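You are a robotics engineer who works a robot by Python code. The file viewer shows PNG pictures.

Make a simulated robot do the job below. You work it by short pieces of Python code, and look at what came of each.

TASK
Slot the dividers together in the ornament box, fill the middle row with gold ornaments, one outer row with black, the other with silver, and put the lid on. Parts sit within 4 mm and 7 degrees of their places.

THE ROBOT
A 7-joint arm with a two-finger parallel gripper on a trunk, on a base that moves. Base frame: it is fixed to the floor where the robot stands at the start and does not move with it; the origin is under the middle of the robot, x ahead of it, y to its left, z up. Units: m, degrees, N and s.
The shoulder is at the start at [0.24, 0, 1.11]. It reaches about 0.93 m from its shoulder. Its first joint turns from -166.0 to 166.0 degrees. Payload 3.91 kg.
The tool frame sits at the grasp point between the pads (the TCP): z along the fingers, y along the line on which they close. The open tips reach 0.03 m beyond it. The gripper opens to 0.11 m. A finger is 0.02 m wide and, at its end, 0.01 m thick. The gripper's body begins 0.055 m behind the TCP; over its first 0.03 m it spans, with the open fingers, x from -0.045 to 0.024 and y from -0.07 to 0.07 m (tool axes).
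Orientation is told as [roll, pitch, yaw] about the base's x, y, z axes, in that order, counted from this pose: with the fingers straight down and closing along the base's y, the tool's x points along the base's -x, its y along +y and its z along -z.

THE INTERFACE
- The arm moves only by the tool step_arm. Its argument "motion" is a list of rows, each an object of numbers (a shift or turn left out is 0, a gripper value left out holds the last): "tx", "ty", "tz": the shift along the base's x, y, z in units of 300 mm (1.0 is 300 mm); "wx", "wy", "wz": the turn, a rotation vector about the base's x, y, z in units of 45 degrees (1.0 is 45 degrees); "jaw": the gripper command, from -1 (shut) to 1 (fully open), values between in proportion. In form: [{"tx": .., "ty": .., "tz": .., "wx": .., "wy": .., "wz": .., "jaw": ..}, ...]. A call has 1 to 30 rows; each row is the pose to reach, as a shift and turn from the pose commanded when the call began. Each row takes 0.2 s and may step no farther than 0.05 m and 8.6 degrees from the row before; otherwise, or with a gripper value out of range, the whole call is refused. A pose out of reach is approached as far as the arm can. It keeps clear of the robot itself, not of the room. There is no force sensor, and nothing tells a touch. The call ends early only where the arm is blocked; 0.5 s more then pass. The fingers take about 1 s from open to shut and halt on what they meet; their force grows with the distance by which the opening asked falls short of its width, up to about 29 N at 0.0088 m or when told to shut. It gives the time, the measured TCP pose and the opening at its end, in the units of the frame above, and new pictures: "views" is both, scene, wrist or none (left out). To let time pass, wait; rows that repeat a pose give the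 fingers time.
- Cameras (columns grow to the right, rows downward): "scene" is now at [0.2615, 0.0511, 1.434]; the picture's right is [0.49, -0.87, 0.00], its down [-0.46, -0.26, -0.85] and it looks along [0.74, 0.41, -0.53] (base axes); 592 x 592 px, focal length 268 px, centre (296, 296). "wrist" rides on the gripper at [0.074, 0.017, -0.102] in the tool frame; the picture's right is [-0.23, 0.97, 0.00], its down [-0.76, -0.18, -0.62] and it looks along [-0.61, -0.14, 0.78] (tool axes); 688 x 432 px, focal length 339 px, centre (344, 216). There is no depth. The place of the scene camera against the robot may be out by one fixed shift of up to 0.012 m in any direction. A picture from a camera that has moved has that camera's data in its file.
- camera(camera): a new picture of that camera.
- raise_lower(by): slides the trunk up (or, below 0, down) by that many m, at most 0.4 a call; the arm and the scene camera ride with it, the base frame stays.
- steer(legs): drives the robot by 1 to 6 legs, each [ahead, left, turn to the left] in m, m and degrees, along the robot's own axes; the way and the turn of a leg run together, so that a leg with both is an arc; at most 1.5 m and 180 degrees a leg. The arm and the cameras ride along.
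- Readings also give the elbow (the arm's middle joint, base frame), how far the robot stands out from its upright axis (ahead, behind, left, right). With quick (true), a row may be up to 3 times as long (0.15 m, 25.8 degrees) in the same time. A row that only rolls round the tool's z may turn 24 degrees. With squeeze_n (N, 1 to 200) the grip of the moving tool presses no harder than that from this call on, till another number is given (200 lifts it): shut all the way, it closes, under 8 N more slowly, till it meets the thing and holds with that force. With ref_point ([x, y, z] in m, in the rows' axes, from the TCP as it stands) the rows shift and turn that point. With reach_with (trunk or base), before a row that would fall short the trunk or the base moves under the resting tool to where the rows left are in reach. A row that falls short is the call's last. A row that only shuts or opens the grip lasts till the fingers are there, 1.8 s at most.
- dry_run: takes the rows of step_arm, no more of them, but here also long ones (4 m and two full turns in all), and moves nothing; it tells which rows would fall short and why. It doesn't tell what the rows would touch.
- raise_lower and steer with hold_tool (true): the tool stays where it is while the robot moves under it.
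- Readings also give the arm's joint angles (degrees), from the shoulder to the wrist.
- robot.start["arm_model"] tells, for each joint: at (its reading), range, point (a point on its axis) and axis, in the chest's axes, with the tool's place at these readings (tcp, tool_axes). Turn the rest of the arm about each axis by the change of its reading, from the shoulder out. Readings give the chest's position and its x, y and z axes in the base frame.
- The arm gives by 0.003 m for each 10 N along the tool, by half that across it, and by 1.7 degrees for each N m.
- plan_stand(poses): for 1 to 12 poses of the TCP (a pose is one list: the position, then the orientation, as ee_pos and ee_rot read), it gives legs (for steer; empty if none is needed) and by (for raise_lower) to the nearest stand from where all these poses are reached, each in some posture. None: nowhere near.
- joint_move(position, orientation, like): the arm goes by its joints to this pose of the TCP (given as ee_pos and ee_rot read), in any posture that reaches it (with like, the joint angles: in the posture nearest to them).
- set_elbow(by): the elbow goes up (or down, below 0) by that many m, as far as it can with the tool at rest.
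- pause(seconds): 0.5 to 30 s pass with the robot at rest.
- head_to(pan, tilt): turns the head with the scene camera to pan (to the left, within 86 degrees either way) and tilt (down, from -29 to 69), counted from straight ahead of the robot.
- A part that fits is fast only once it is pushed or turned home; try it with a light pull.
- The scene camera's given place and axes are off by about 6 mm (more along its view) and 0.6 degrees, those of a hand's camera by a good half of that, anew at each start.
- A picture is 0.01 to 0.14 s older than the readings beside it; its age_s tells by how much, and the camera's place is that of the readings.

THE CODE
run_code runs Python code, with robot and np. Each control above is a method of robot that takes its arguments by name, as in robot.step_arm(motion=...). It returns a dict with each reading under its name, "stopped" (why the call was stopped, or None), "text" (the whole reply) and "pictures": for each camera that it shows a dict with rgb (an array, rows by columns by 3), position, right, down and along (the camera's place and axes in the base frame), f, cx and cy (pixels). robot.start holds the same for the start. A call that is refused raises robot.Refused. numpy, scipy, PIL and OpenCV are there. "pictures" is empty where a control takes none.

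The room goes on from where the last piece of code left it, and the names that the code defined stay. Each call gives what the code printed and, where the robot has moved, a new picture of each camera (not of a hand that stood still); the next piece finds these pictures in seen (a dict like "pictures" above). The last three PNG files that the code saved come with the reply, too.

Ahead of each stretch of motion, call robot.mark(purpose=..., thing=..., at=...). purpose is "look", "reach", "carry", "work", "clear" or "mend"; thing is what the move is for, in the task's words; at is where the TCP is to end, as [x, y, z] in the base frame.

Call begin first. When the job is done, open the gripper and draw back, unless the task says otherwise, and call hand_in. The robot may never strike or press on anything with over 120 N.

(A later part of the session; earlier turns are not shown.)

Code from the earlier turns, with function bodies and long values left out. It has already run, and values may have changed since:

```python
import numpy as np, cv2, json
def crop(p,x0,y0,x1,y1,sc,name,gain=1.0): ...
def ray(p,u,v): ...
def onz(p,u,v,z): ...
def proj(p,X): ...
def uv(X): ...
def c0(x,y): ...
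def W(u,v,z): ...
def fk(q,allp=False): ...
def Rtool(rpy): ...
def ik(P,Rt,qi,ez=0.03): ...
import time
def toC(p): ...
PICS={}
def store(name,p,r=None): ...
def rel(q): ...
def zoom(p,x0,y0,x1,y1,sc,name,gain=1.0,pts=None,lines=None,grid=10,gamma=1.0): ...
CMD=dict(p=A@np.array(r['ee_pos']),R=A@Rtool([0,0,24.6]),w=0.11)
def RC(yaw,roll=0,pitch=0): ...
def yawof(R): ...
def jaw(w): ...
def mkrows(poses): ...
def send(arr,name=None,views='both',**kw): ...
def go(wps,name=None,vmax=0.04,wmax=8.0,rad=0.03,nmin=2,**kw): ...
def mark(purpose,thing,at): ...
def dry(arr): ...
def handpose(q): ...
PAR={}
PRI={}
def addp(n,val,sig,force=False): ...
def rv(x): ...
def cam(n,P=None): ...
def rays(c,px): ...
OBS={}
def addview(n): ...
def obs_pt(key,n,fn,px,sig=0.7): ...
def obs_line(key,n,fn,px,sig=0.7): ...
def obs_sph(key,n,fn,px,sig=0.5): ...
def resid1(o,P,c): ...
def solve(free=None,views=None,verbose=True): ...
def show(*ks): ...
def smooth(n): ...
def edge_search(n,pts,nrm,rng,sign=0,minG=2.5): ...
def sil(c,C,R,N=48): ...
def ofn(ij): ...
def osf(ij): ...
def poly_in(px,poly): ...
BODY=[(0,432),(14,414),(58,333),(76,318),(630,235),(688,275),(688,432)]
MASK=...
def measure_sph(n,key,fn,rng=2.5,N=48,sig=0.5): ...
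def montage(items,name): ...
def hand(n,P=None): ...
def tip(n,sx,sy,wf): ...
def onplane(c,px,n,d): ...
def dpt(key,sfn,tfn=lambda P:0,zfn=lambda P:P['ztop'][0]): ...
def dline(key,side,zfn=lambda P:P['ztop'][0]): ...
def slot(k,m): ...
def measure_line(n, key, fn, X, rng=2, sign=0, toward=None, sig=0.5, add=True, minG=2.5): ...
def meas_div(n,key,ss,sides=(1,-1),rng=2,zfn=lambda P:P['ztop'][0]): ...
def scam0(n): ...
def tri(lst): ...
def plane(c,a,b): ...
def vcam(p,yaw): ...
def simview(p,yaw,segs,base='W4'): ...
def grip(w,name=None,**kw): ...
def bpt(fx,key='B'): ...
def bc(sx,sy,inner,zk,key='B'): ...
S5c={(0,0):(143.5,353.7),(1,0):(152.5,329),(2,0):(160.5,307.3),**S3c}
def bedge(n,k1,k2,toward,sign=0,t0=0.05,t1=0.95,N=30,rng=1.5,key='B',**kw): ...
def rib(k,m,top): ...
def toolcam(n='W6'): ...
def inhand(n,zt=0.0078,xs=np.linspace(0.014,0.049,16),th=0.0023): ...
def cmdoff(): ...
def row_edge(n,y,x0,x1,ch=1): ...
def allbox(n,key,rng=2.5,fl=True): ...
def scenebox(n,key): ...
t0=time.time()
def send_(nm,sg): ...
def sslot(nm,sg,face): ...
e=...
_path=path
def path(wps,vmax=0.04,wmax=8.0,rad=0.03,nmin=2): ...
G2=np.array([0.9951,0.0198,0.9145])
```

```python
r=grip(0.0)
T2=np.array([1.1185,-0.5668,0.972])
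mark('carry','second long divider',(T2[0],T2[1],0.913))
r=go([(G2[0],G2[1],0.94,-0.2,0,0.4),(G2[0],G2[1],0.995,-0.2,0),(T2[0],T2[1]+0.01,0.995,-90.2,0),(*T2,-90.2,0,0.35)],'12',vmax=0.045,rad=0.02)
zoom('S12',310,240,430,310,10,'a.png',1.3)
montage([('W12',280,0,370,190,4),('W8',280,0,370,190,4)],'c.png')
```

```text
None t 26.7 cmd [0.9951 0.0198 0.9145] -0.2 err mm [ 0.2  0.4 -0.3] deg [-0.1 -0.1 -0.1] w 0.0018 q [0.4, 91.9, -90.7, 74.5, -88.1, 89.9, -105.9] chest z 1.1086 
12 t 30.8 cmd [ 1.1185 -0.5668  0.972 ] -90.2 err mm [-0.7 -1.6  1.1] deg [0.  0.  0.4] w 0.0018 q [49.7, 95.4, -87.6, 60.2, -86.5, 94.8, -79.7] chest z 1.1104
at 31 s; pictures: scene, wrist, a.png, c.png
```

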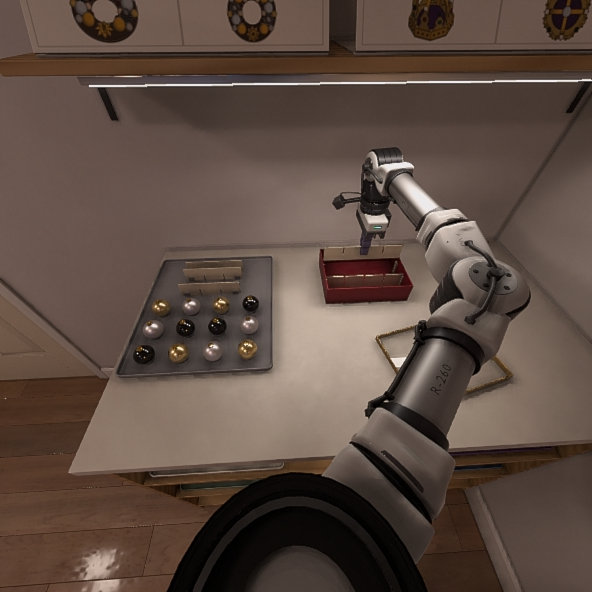

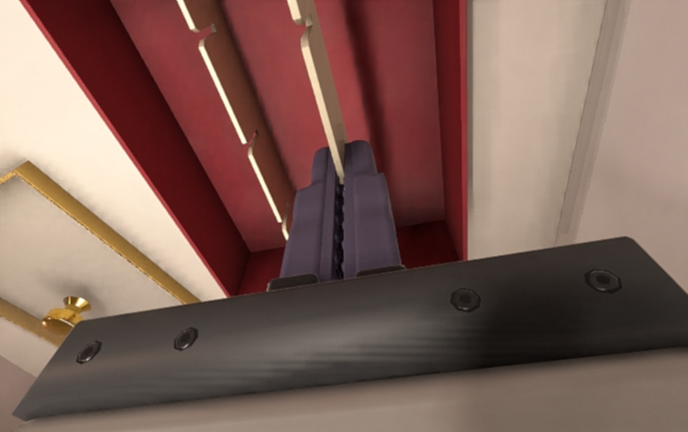

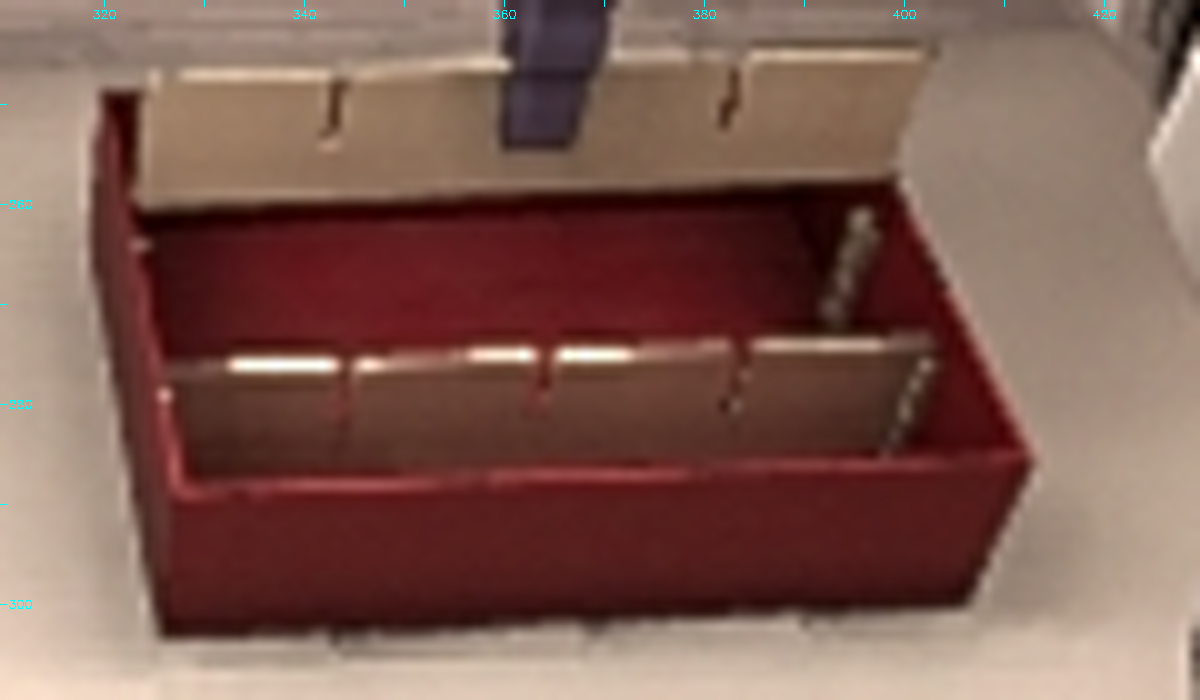

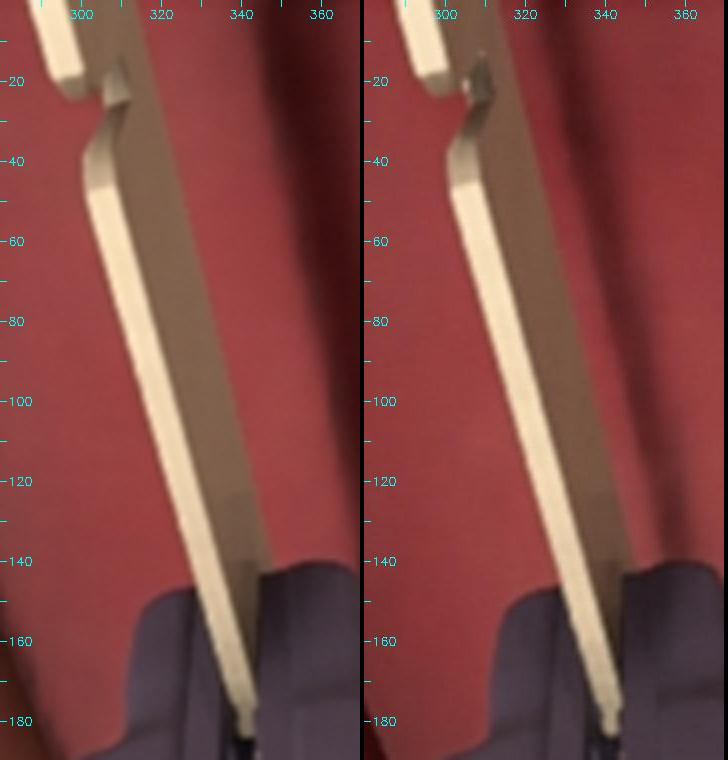

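```python
montage([('W12',170,0,250,130,7),('W12',225,115,305,245,7)],'a.png')
MASK['W12']=[BODY,MASK['W5'][1],[(170,0),(222,0),(296,190),(290,245),(280,235)],[(286,0),(315,0),(349,143),(330,150)]]; addview('W12')
E=allbox('W12','B9',rng=2.5,fl=False)
E=np.vstack([E,bedge('W12',(1,1,1,'bf'),(1,-1,1,'bf'),(1,0,0),-1,rng=2.5,key='B9'),bedge('W12',(-1,-1,1,'bf'),(1,-1,1,'bf'),(0,-1,0),-1,N=60,t0=0.02,t1=0.98,rng=2.5,key='B9'),bedge('W12',(-1,1,1,'bf'),(-1,-1,1,'bf'),(-1,0,0),-1,rng=2.5,key='B9')])
for n in('S10','S11','S12'):
    scenebox(n,'B9')
    for ij in S5c:
        if n=='S12' or ij[1] in(1,2): measure_sph(n,'o%d%d'%ij,osf(ij),1.5,32,0.4)
del OBS[('S12',str(((1,1,0,'bz'),(1,-1,0,'bz'))))]
solve(['B9','dW12','dS12','dS10','dS11','dW9','dS9'],['W12','W9','S9','S10','S11','S12']); show('B9','dW12'); p,R=hand('W12'); print(p,yawof(R))
zoom('W12',0,0,520,320,2,'b.png',1.2,pts=E)
```

```text
big ('W12', "((-1, 1, 1, 'bz'), (-1, -1, 1, 'bz'))") [ 0.  -0.1 -0.1  3.7 -0.2 -0.3]
B9 [1091.2 -566.6   -3.6] +- [0.3 0.3 1.4]
dW12 [-0.5  0.  -0.   0.6  0.6  0.2] +- [0.3 0.4 0.2 1.2 1.2 1.2]
[ 1.1174 -0.567   0.9728] -89.93627005078915
at 31 s; pictures: a.png, b.png
```

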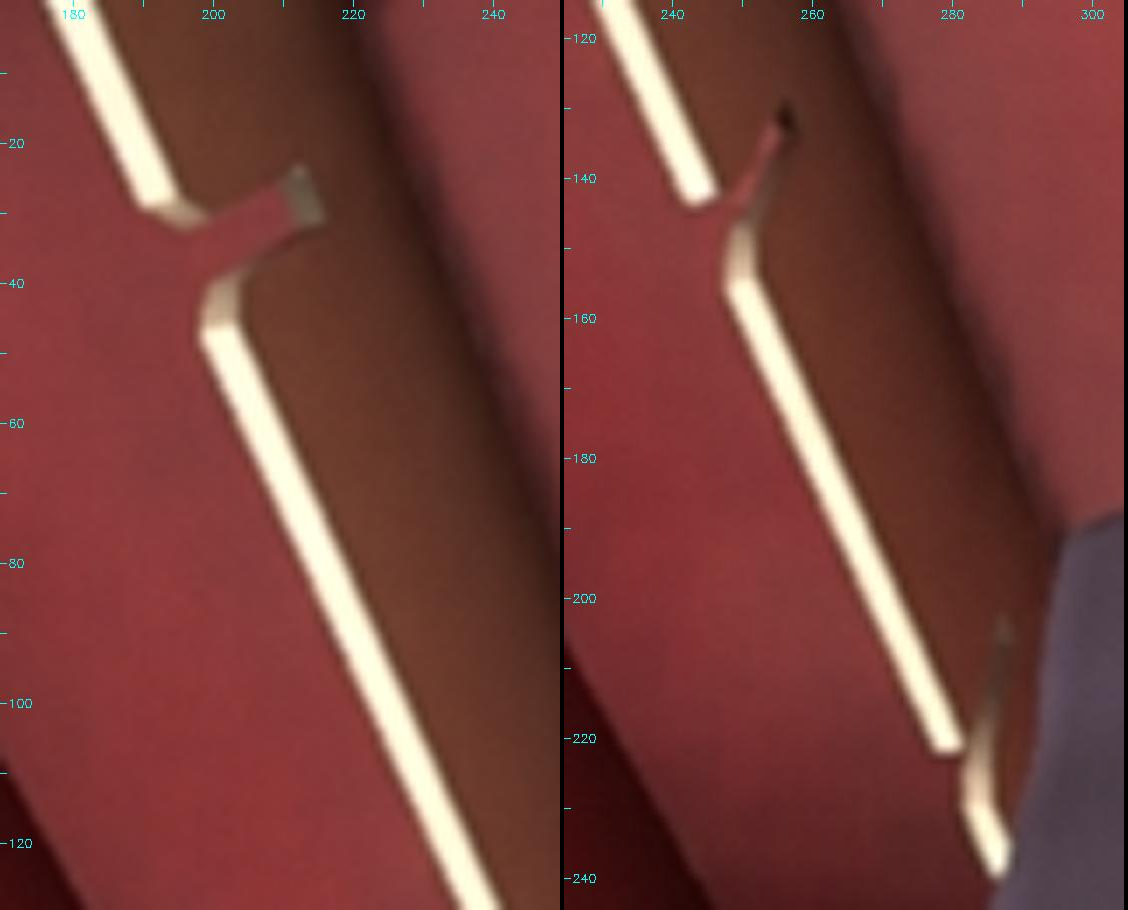

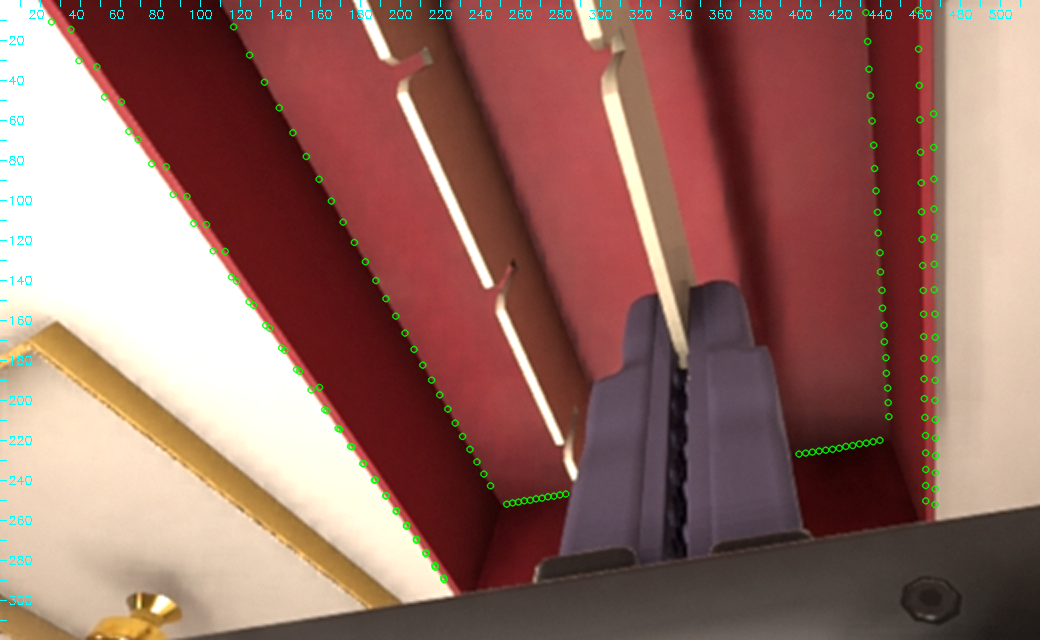

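```python
addp('D1',[1.0636,-0.5666,np.pi/2],[0.01,0.01,0.05]); addp('zD',0.907,0.003)
zD=lambda P:P['zD'][0]
for k,m,px in[(1,1,(192.3,28.8)),(1,-1,(201,46)),(0,1,(244.2,143.3)),(0,-1,(249.7,154.3)),(-1,1,(279.5,221.8)),(-1,-1,(283.7,229))]: obs_pt(f'D1{k}{m}','W12',dpt('D1',slot(k,m),zfn=zD),px)
m_=MASK['W12']; MASK['W12']=[m_[0],m_[1],m_[3]]
meas_div('W12','D1',np.r_[np.linspace(-0.049,-0.006,10),np.linspace(0.006,0.049,10),np.linspace(0.06,0.066,2)],zfn=zD)
solve(['D1','zD'],['W12'],False); show('D1','zD','B9')
tc=toolcam()
for zt in(0.0078,): print(zt,[onz(tc,*x,zt) for x in[(296.8,18.8),(305,46.3),(341.5,183)]])
inhand('W12')
def scene_ends(n,wn,L=0.1085):
    p,R=hand(wn); c=cam(n); res=[]
    for sg in(1,-1):
        xs=[]; zz=np.linspace(0.008,0.05,30); S=proj(c,p+np.c_[np.full(30,sg*L),np.zeros(30),zz]@R.T)
        for y in range(int(S[0,1])+3,int(S[-1,1])-1):
            x=int(round(np.interp(y,S[:,1],S[:,0])))
            xe=row_edge(n,y,x-3,x+3,2); xs.append((R.T@(onplane(c,(xe,y),np.array([1.,0,0]),p[0])-p))[0])
        res.append(np.median(xs)); print(n,sg,(np.array(xs)*1000).round(1))
    print('len',res[0]-res[1],'centre',(res[0]+res[1])/2)
scene_ends('S12','W12')
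print('far guide',bpt(lambda P:(0.0276,0,0),'B9')(PAR),'near',bpt(lambda P:(-0.0276,0,0),'B9')(PAR))
```

```text
D1 [1063.5 -566.2 1569.4] +- [0.3 0.2 2.4]
zD [906.8] +- [0.6]
B9 [1091.2 -566.6   -3.6] +- [0.3 0.3 1.4]
0.0078 [array([0.0596, 0.    , 0.0078]), array([0.0525, 0.0002, 0.0078]), array([ 0.0049, -0.0004,  0.0078])]
W12 side 1 angle -0.15 y@0 mm 1.33 y@.03 1.25 rms 0.02 16
W12 side -1 angle 0.12 y@0 mm -1.27 y@.03 -1.2 rms 0.03 16
S12 1 [111.4 111.8 111.3 111.5 110.9 110.9 110.4 109.9]
S12 -1 [-106.9 -107.2 -106.7 -108.4 -108.1 -106.9 -107.  -107.8]
len 0.2182078386988 centre 0.0020052986314221186
far guide [ 1.1188 -0.5667  0.    ] near [ 1.0636 -0.5665  0.    ]
at 31 s; pictures: none, as the robot has not moved
```

```python
T2=np.array([1.1192,-0.5679,0.962])
r=send([np.r_[T2[:2],0.9705,-90.25,0],np.r_[T2[:2],0.9665,-90.25,0],np.r_[T2,-90.25,0]],'13')
zoom('S13',310,240,430,310,10,'a.png',1.3)
montage([('W13',280,0,370,190,4),('W12',280,0,370,190,4)],'c.png')
def difim(a,b,name='b.png'):
    d=PICS[a]['rgb'].astype(int)-PICS[b]['rgb']; zoom(dict(rgb=np.clip(128+2*d,0,255).astype(np.uint8)),100,230,520,420,3,name)
difim('S13','S12')
def refit(n,key,extra=(),fl=True,rng=2.5):
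    w,s_='W'+n,'S'+n; addview(w); addview(s_)
    for it in range(2):
        E=allbox(w,key,rng=rng,fl=False)
        if fl: E=np.vstack([E,bedge(w,(1,1,1,'bf'),(1,-1,1,'bf'),(1,0,0),-1,rng=rng,key=key),bedge(w,(-1,-1,1,'bf'),(1,-1,1,'bf'),(0,-1,0),-1,N=60,t0=0.02,t1=0.98,rng=rng,key=key),bedge(w,(-1,1,1,'bf'),(-1,-1,1,'bf'),(-1,0,0),-1,rng=rng,key=key)])
        solve(['d'+w]+list(extra),[w],it==1); rng=1.5
    p,R=hand(w); print('hand',p,yawof(R),'minus cmd',((p-PICS[w]['cp'])*1000).round(1)); return E
MASK['W13']=[BODY,MASK['W5'][1],[(160,0),(222,0),(296,190),(290,255),(275,240)],[(286,0),(315,0),(349,143),(330,150)]]
addview('W13'); PRI['dW13'][1][:3]=0.002
E=refit('13','B9')
```

```text
13 t 31.8 cmd [ 1.1192 -0.5679  0.962 ] -90.2 err mm [-0.2 -0.   0. ] deg [ 0.2  0.1 -0. ] w 0.0018 q [49.4, 94.6, -88.1, 59.7, -86.9, 94.0, -79.4] chest z 1.1104 
hand [ 1.1187 -0.5669  0.9624] -90.35532315965628 minus cmd [-0.5  1.   0.4]
at 32 s; pictures: scene, wrist, a.png, c.png, b.png
```

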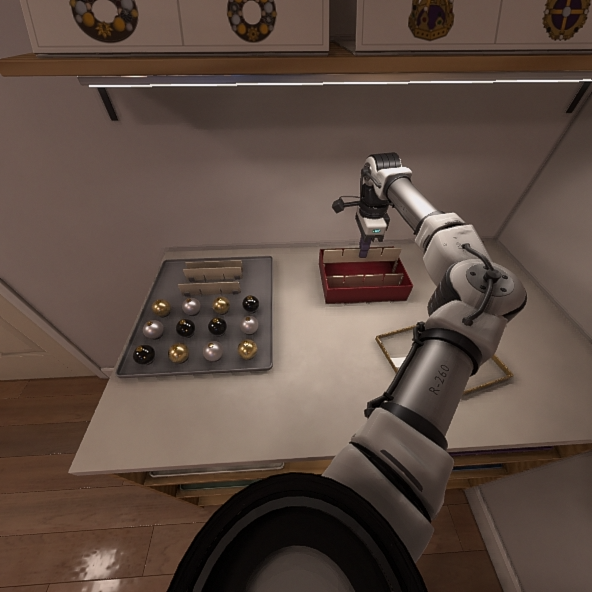

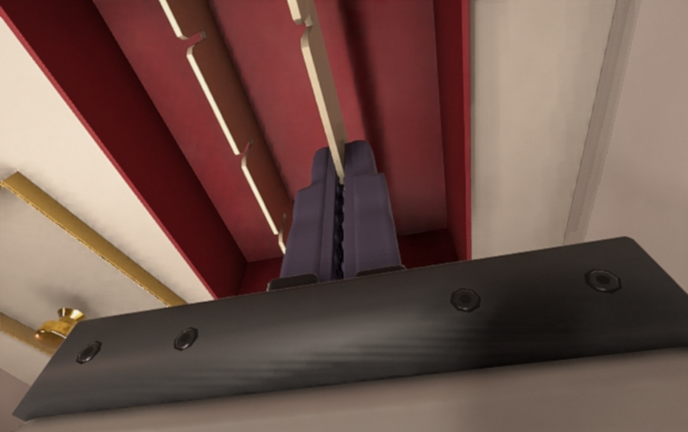

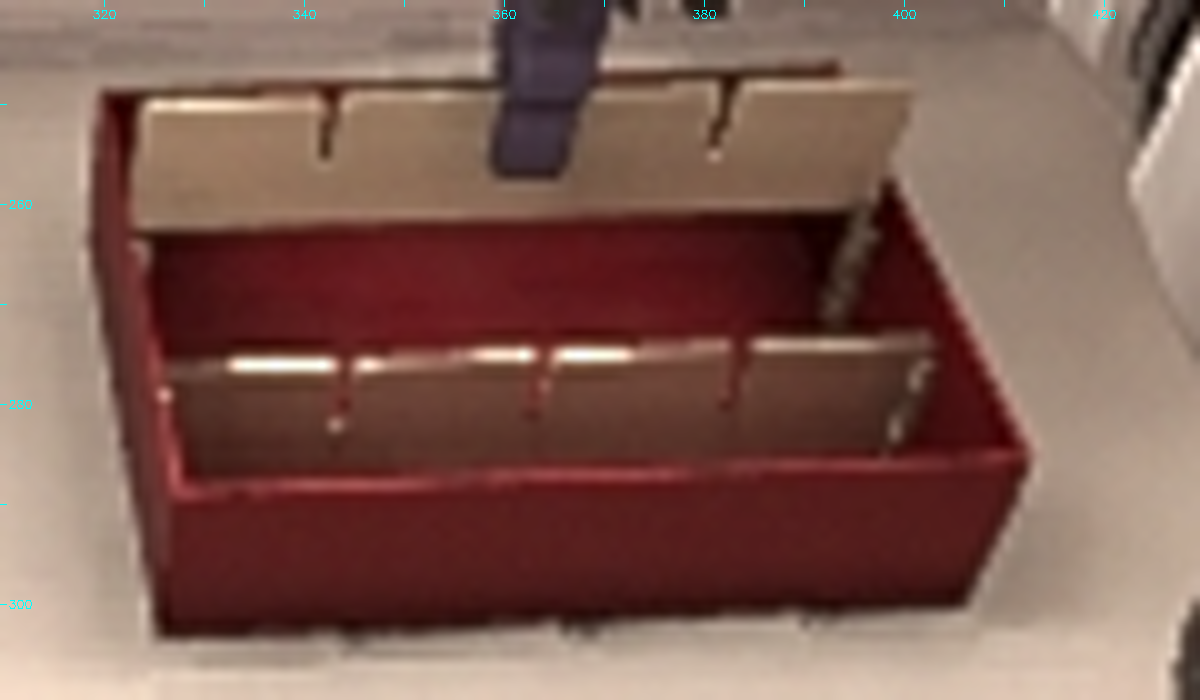

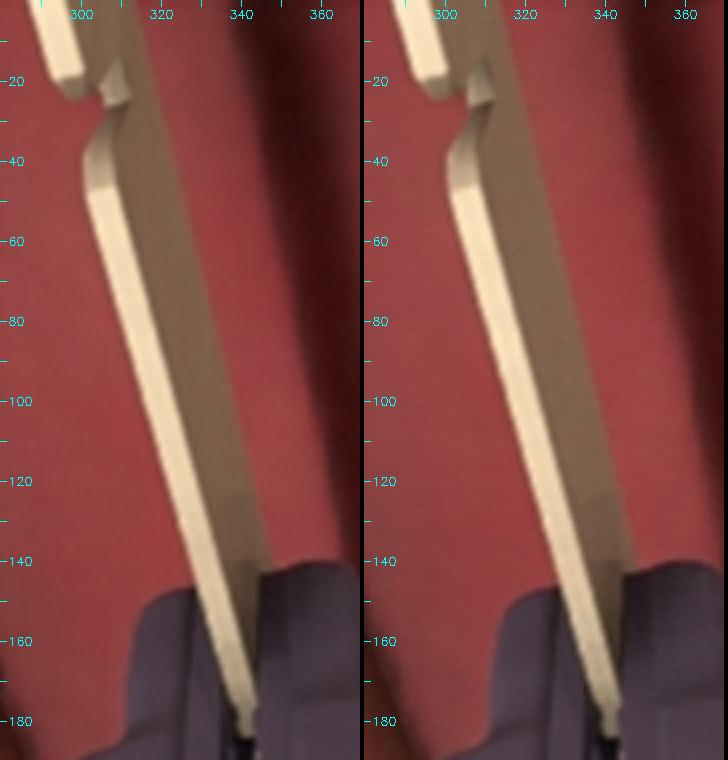

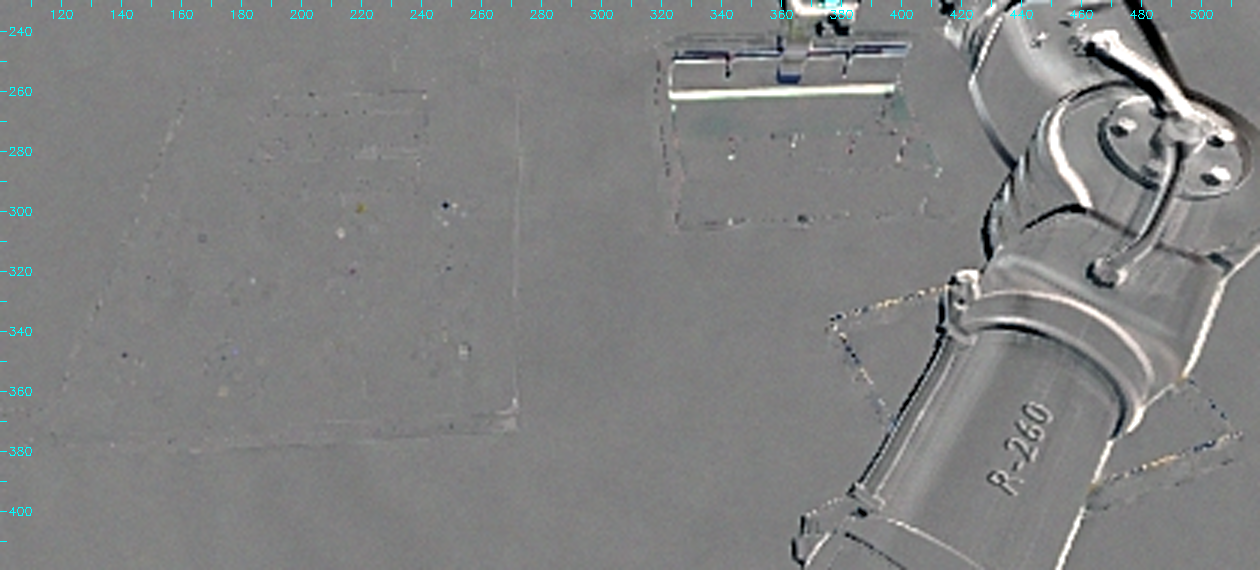

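```python
zs=[0.957,0.951,0.944,0.936,0.928,0.921,0.916,0.9125]
r=send([np.r_[1.1192,-0.5685,z,-90.2,0] for z in zs],'14'); PICS['W14']['contact']=True
zoom('S14',310,240,430,310,10,'a.png',1.3)
montage([('W14',280,0,370,190,4),('W13',280,0,370,190,4)],'c.png')
```

```text
14 t 33.8 cmd [ 1.1192 -0.5685  0.9125] -90.2 err mm [-0.5 -0.2  3.6] deg [-0.1 -0.1 -0.1] w 0.0018 q [49.9, 91.1, -90.3, 61.0, -88.9, 90.2, -78.9] chest z 1.1106
at 34 s; pictures: scene, wrist, a.png, c.png
```

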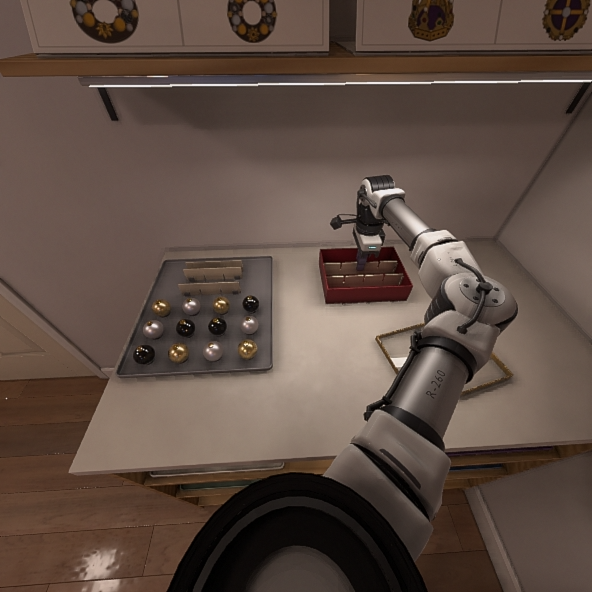

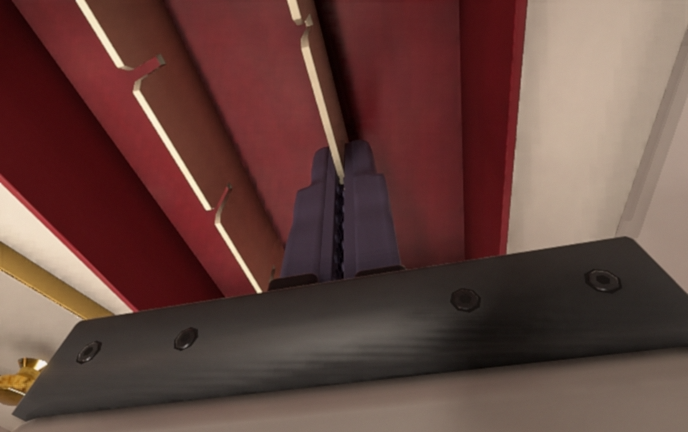

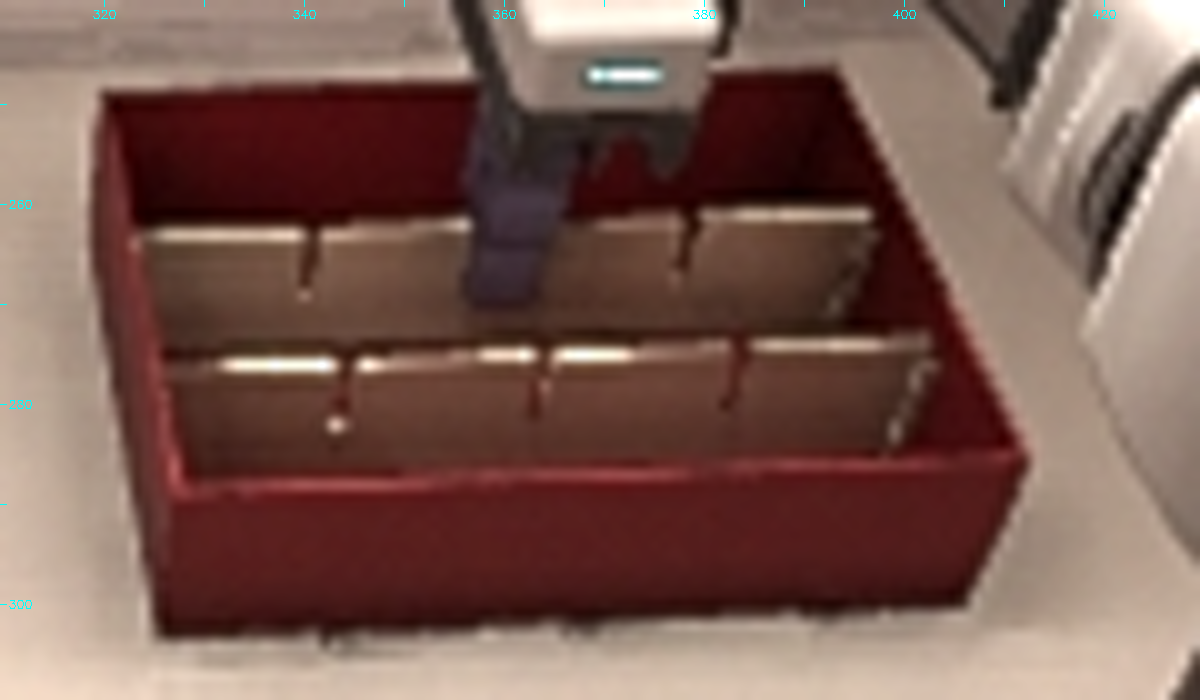

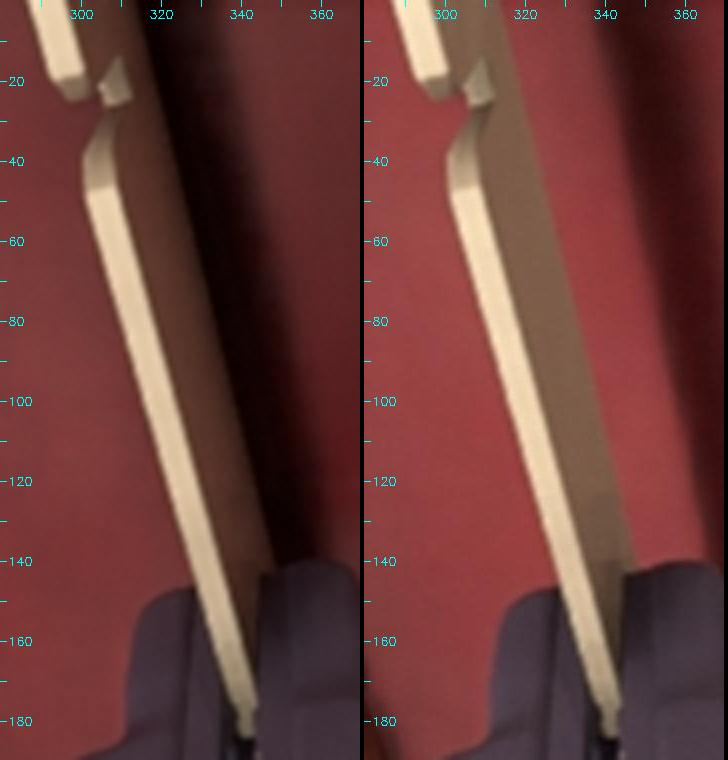

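```python
tc=toolcam()
for px in[(368.7,137.3),(377,135.7),(390,136),(396,143),(401.5,167),(412.5,167.5),(421.5,203),(430,225),(440,257)]:
    X=onplane(tc,px,np.array([1.,0,0]),0.0097); print(px,'out of pad face',round((X[1]-0.0108)*1000,1),'above tip',round((0.03-X[2])*1000,1))
for px in[(312.7,150),(296,153),(290.5,160),(285,190),(270,196.5),(262,231),(245,278)]:
    X=onplane(tc,px,np.array([1.,0,0]),0.0097); print(px,'out of pad face',round((-X[1]-0.0108)*1000,1),'above tip',round((0.03-X[2])*1000,1))
montage([('W14',105,40,185,130,7),('W14',180,160,260,250,7)],'a.png')
```

```text
(368.7, 137.3) out of pad face 1.2 above tip -0.4
(377, 135.7) out of pad face 4.7 above tip -0.3
(390, 136) out of pad face 9.7 above tip 2.5
(396, 143) out of pad face 11.3 above tip 9.3
(401.5, 167) out of pad face 11.1 above tip 27.3
(412.5, 167.5) out of pad face 14.6 above tip 28.9
(421.5, 203) out of pad face 14.0 above tip 48.9
(430, 225) out of pad face 14.5 above tip 59.0
(440, 257) out of pad face 14.5 above tip 70.9
(312.7, 150) out of pad face 1.0 above tip 0.2
(296, 153) out of pad face 8.4 above tip -0.3
(290.5, 160) out of pad face 10.2 above tip 5.0
(285, 190) out of pad face 9.4 above tip 27.1
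(270, 196.5) out of pad face 14.7 above tip 29.5
(262, 231) out of pad face 13.9 above tip 48.4
(245, 278) out of pad face 15.0 above tip 67.4
at 34 s; pictures: a.png
```

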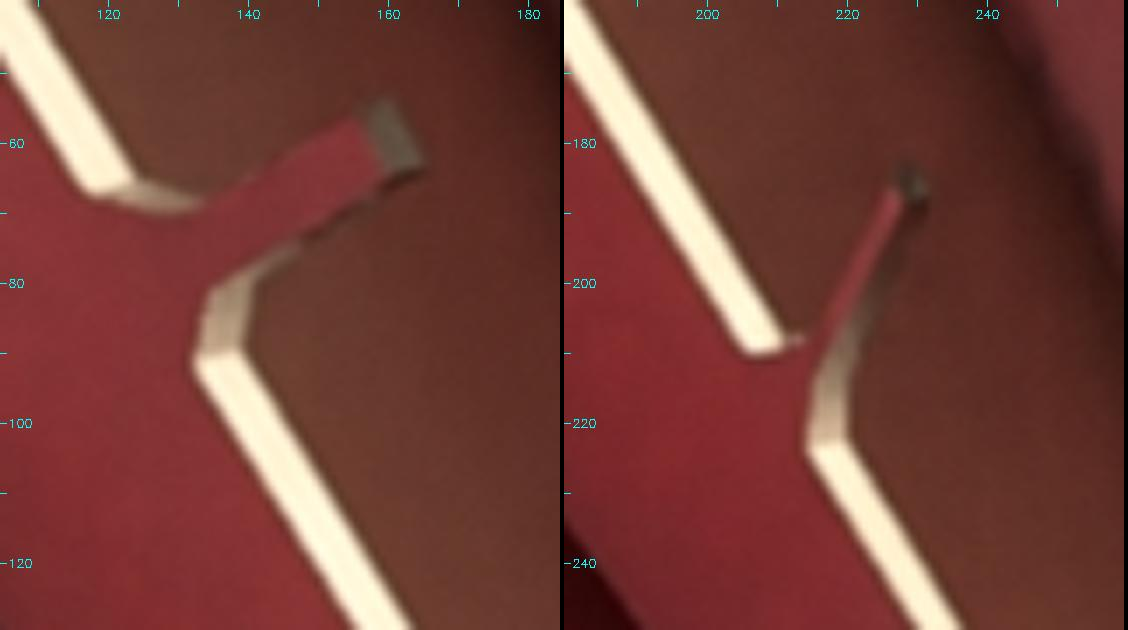

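```python
for zt in(0.007,0.0078,0.0086): print(zt,[(onz(tc,*x,zt)*1000).round(1) for x in[(120.8,66.7),(135.5,90.5),(208,209.3),(217.2,223)]])
print('slot bottom',[(onplane(tc,x,np.array([0,1.,0]),-0.0552+0.0012)*1000).round(1) for x in[(159.7,53.3),(165.5,63.3),(133.5,68.5),(140.7,78.7)]])
mark('clear','second long divider',(1.1192,-0.5685,0.975))
r=grip(0.018)
S1p=np.array([1.0579,-0.1418,0.9145])
mark('reach','first short divider',S1p)
r=go([(1.1192,-0.5685,0.99,-90.2,0.018,0.8),(S1p[0],S1p[1],0.99,-90,0.022)],'15',vmax=0.045)
zoom('W15',130,0,560,290,3,'a.png',1.1)
```

```text
0.007 [array([ 59.8, -54.2,   7. ]), array([ 52.6, -54.2,   7. ]), array([  5.4, -54.1,   7. ]), array([ -1.9, -53.8,   7. ])]
0.0078 [array([ 59.7, -54.7,   7.8]), array([ 52.5, -54.7,   7.8]), array([  4.9, -54.7,   7.8]), array([ -2.5, -54.3,   7.8])]
0.0086 [array([ 59.6, -55.3,   8.6]), array([ 52.4, -55.2,   8.6]), array([  4.4, -55.2,   8.6]), array([ -3. , -54.9,   8.6])]
slot bottom [array([ 57.8, -54. ,  30.9]), array([ 54.3, -54. ,  31.2]), array([ 57.9, -54. ,  11.9]), array([ 54.5, -54. ,  12.5])]
None t 34.7 cmd [ 1.1192 -0.5685  0.9125] -90.2 err mm [-0.2  1.5 -0.2] deg [-0.1  0.  -0.1] w 0.018 q [50.0, 91.0, -90.4, 61.1, -89.0, 90.1, -78.9] chest z 1.1104 
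15 t 37.8 cmd [ 1.0579 -0.1418  0.99  ] -90.0 err mm [-1.3 -0.9  2.1] deg [-0.1 -0.2  0. ] w 0.0215 q [19.8, 98.2, -87.1, 79.6, -82.5, 94.2, -30.0] chest z 1.1123
at 38 s; pictures: scene, wrist, a.png
```

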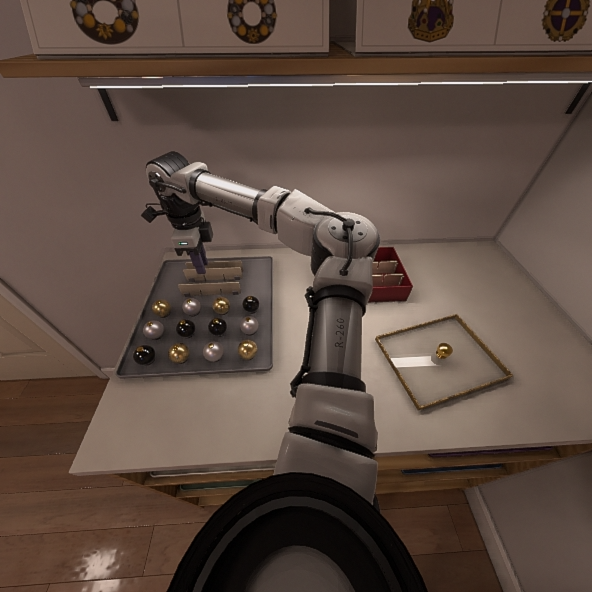

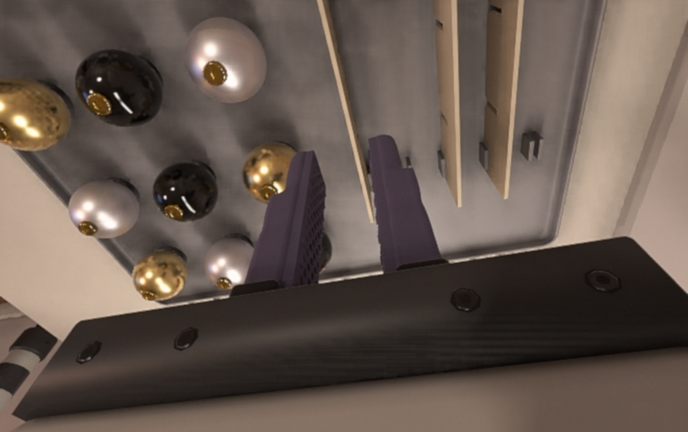

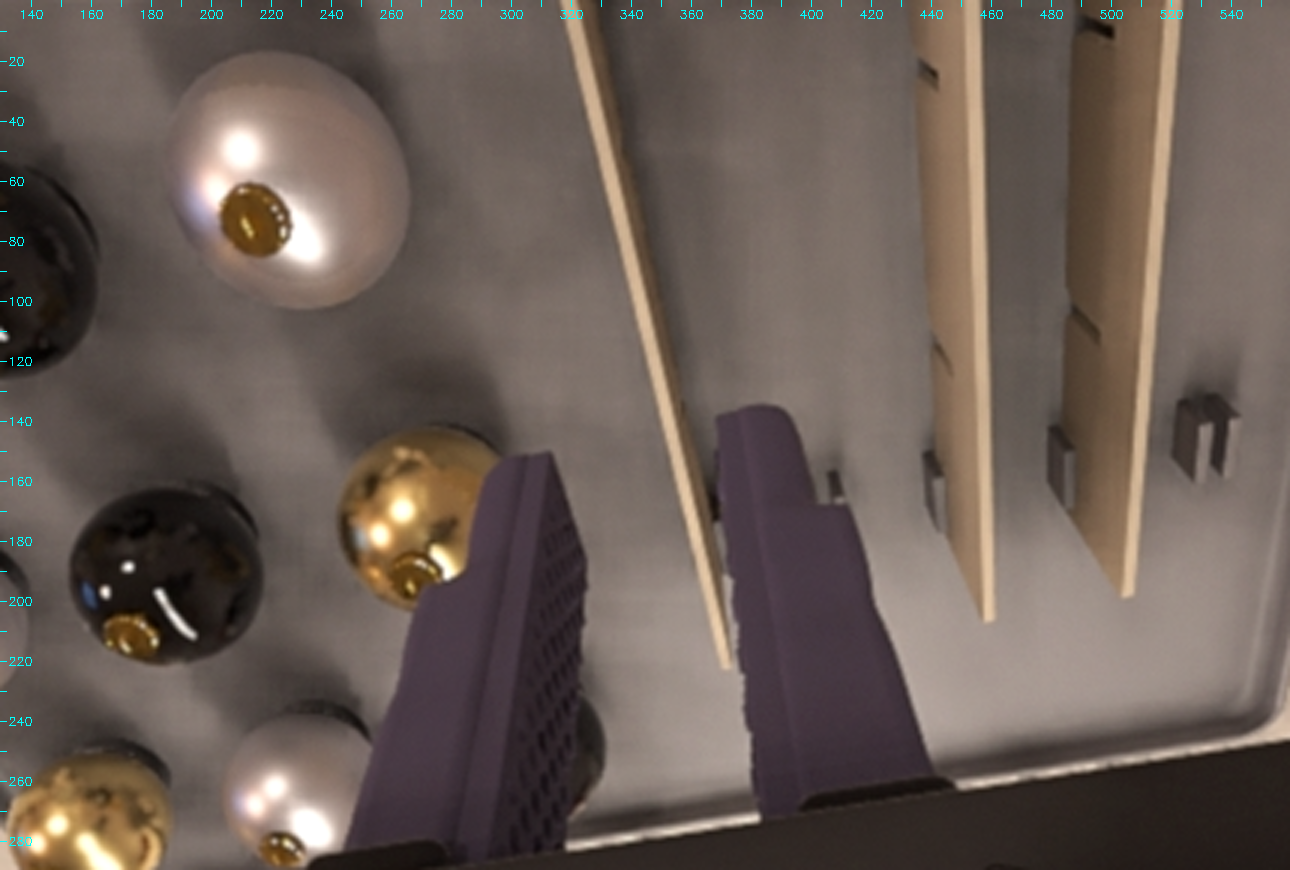

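```python
t0=time.time()
MASK['W15']=[BODY,[(313,149),(326,186),(317,283),(230,296),(245,280),(270,195),(285,190),(291,155)],MASK['W4'][1]]
for nm,px in[('s1',(371.7,222.3)),('s2',(459,207)),('s3',(505.3,198.7))]: obs_pt(nm+'e','W15',send_(nm,-1),px)
for nm,sg,px in[('s2',1,(442,25.7)),('s2',-1,(446,122)),('s3',1,(501,10.7)),('s3',-1,(496,112))]: obs_pt(f'{nm}sl{sg}','W15',sslot(nm,sg,1),px,1.0)
solve(['s1','s2','s3','dW15'],['W15','W10','S9'],False)
orn=['o%d%d'%(i,j) for i in range(3) for j in range(4)]
for it in range(2):
    e=[meas_div('W15','s1',np.linspace(-0.075,0.045,24),sides=(1,-1),rng=1.5),meas_div('W15','s2',np.linspace(-0.075,0.04,24),sides=(-1,),rng=2),meas_div('W15','s3',np.linspace(-0.075,0.04,24),sides=(-1,),rng=2)]
    e+=[measure_sph('W15','o%d%d'%ij,osf(ij),3-1*it) for ij in[(2,1),(2,2),(1,1),(1,2),(0,1),(0,2),(0,3),(1,3)]]
    solve(['s1','s2','s3','dW15','dW10','LS','zs','wt','wr','oz','oR','ztop','dW2','dW3','dW4']+orn,None if it==1 else ['W15','W10','W2','W3','W4'],verbose=it==1)
show('wt','wr','s1','s2','s3','LS','zs','ztop','oz','oR','dW15','dW10',*orn)
p,R=hand('W15'); print(p,yawof(R),time.time()-t0)
zoom('W15',0,0,560,320,2,'a.png',1.2,pts=np.vstack(e))
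```

```text
big ('W3', 'o02') [ 0.8  1.   1.  -0.8  1.3  1.3]
  big ('W2', 'Ae') [-0.5 -0.9]
  big ('W4', 'tip11') [-0.7  0.9]
  big ('W4', 'o01') [ 0.5  0.9  0.9  1.1 -0.4 -0.8]
  big ('W10', 'o20') [ 1.1  1.1  1.4  1.4 -1.8 -1.9]
  big ('W10', 'o21') [ 0.4 -2.1 -1.3 -1.3 -1.2  0.9]
  big ('W12', "((-1, 1, 1, 'bz'), (-1, -1, 1, 'bz'))") [ 0.  -0.1 -0.1  3.7 -0.2 -0.3]
  big ('W15', 'o21') [0.2 0.6 0.4 0.5 0.9 0.8]
  big ('W15', 'o02') [0.6 0.5 0.8 0.6 0.7 0.8]
  big ('W15', 'o03') [-0.9 -1.3 -1.1 -0.7 -0.6 -1.4]
wt [-2.2 -1.2  3.7] +- [0.1 0.1 0.1]
wr [ 1.8 -2.3  1.5] +- [0.6 0.4 0.4]
s1 [1057.3 -140.8 1568.4] +- [0.2 0.5 2.2]
s2 [1117.2 -140.9 1568. ] +- [0.3 0.4 3. ]
s3 [1147.1 -140.9 1569.1] +- [0.4 0.4 3.6]
LS [160.3] +- [0.8]
zs [886.7] +- [0.6]
ztop [907.4] +- [0.3]
oz [886.1] +- [0.2]
oR [21.2] +- [0.]
dW15 [-0.9  0.8  0.4  0.4  0.3 -1.3] +- [0.2 0.2 0.3 1.2 1.2 0.9]
dW10 [-0.1 -0.1  0.4 -0.1  0.5 -1.4] +- [0.2 0.1 0.3 1.1 1.2 0.9]
o00 [859.9 -27.7] +- [0.3 0.3]
o01 [ 861.2 -103.4] +- [0.1 0.1]
o02 [ 861.4 -178.4] +- [0.1 0.1]
o03 [ 861.9 -254.4] +- [0.2 0.2]
o10 [929.8 -26.7] +- [0.2 0.2]
o11 [ 928.9 -102.9] +- [0.2 0.1]
o12 [ 928.7 -178.8] +- [0.2 0.1]
o13 [ 929.3 -255.2] +- [0.2 0.2]
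o20 [997.2 -26.4] +- [0.2 0.2]
o21 [ 996.9 -103.3] +- [0.2 0.2]
o22 [ 996.8 -179.1] +- [0.2 0.2]
o23 [ 997.3 -254.5] +- [0.3 0.2]
[ 1.0564 -0.1408  0.9917] -90.04918427339096 28.740004062652588
at 38 s; pictures: a.png
```

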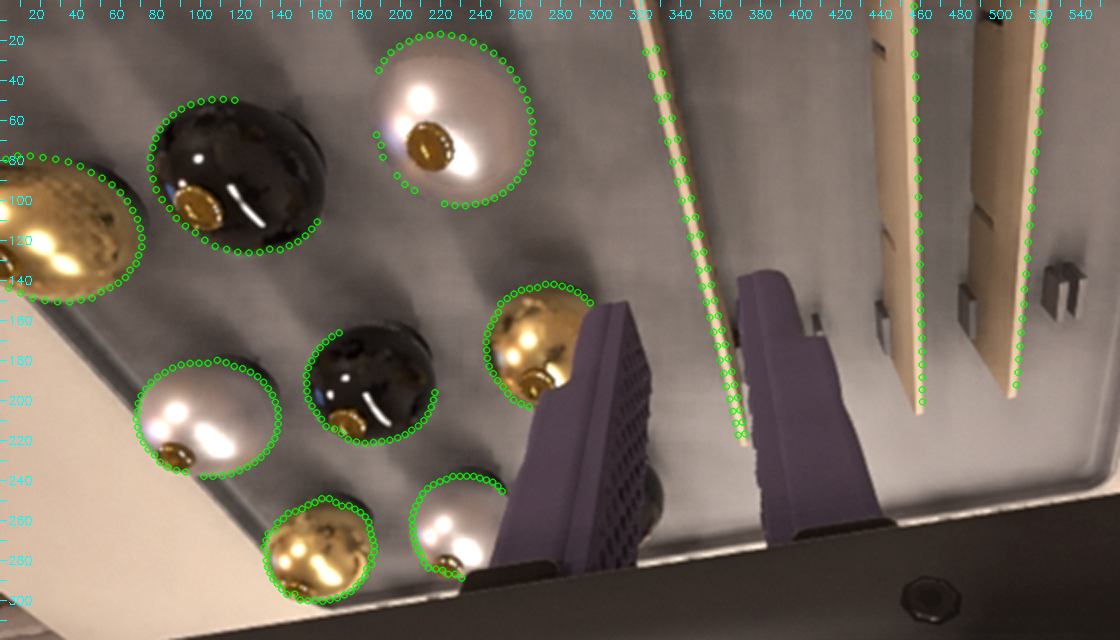

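```python
S1p=np.array([1.0581,-0.1416,0.9145])
r=go([(S1p[0],S1p[1],0.95,-90.1,0.022),(*S1p,-90.1,0.022,0.5)],'16')
zoom('W16',270,0,430,280,4,'a.png',1.2)
inhand('W16')
```

```text
16 t 39.2 cmd [ 1.0581 -0.1416  0.9145] -90.1 err mm [-0.9 -1.2 -0.4] deg [-0.  -0.2  0.2] w 0.0215 q [20.3, 92.6, -92.0, 81.3, -87.1, 88.3, -29.5] chest z 1.1123 
W16 side 1 angle -0.06 y@0 mm 1.74 y@.03 1.71 rms 0.02 16
W16 side -1 angle 0.13 y@0 mm -0.77 y@.03 -0.7 rms 0.04 16
at 39 s; pictures: scene, wrist, a.png
```

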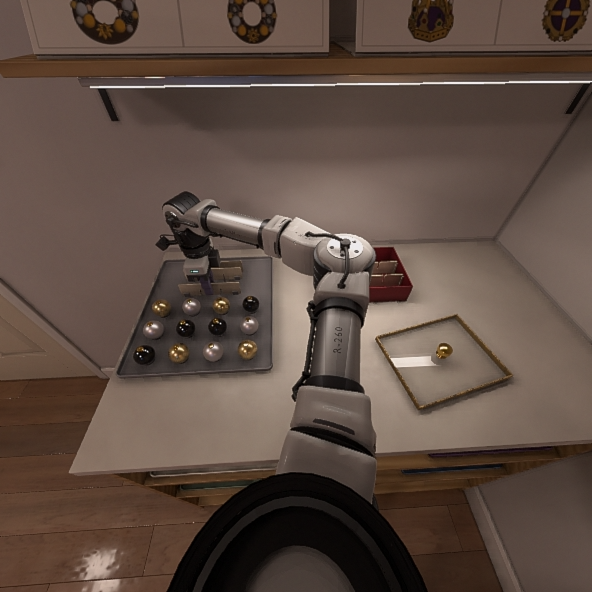

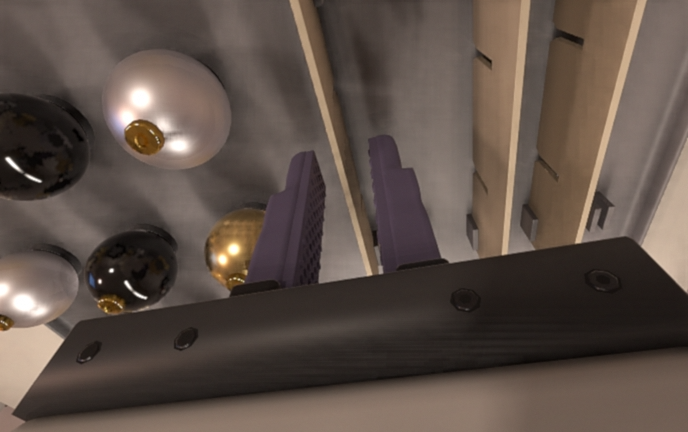

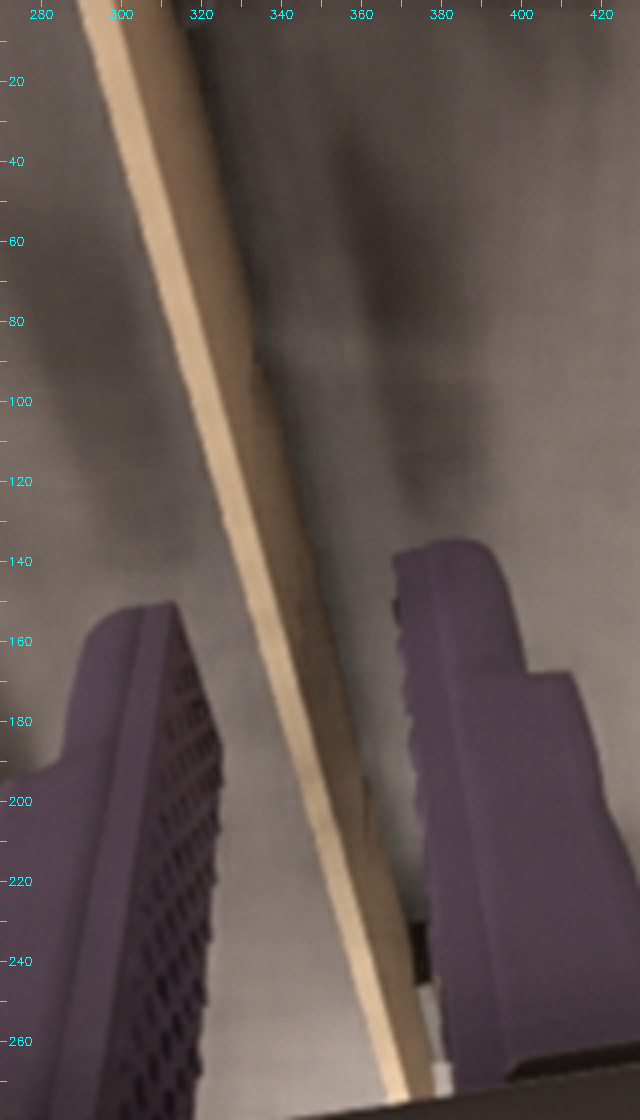

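```python
zoom('W16',460,10,620,210,6,'a.png',1.2)
MASK['W16']=MASK['W15']; addview('W16'); PRI['dW16'][1][:3]=0.0015
for it in range(2):
    e=[meas_div('W16','s1',np.linspace(-0.035,0.05,24),sides=(1,-1),rng=2.5),meas_div('W16','s2',np.linspace(-0.02,0.04,24),sides=(-1,),rng=3),meas_div('W16','s3',np.linspace(-0.02,0.04,24),sides=(-1,),rng=3)]
    e+=[measure_sph('W16','o%d%d'%ij,osf(ij),3-1*it) for ij in[(2,1),(2,2),(1,1),(1,2),(0,2)]]
    solve(['dW16'],['W16'],it==1)
p,R=hand('W16'); print(p,yawof(R),'s1 in tool',R.T@(dpt('s1',lambda P:0)(PAR)-p))
c=cam('W16'); print([proj(c,sslot(nm,sg,1)(PAR)) for nm in('s2','s3') for sg in(1,-1)])
```

```text
big ('W16', 'o21') [0.9 1.  0.9 0.8 0.9 0.9]
  big ('W16', 'o22') [ 1.2  1.1  0.5 -0.9  0.8  0.4]
[ 1.0568 -0.1418  0.9146] -90.09352415129467 s1 in tool [0.001  0.0006 0.0073]
[array([491.2173,  63.1903]), array([486.734 , 190.1719]), array([582.708 ,  41.6838]), array([557.5811, 177.147 ])]
at 39 s; pictures: a.png
```

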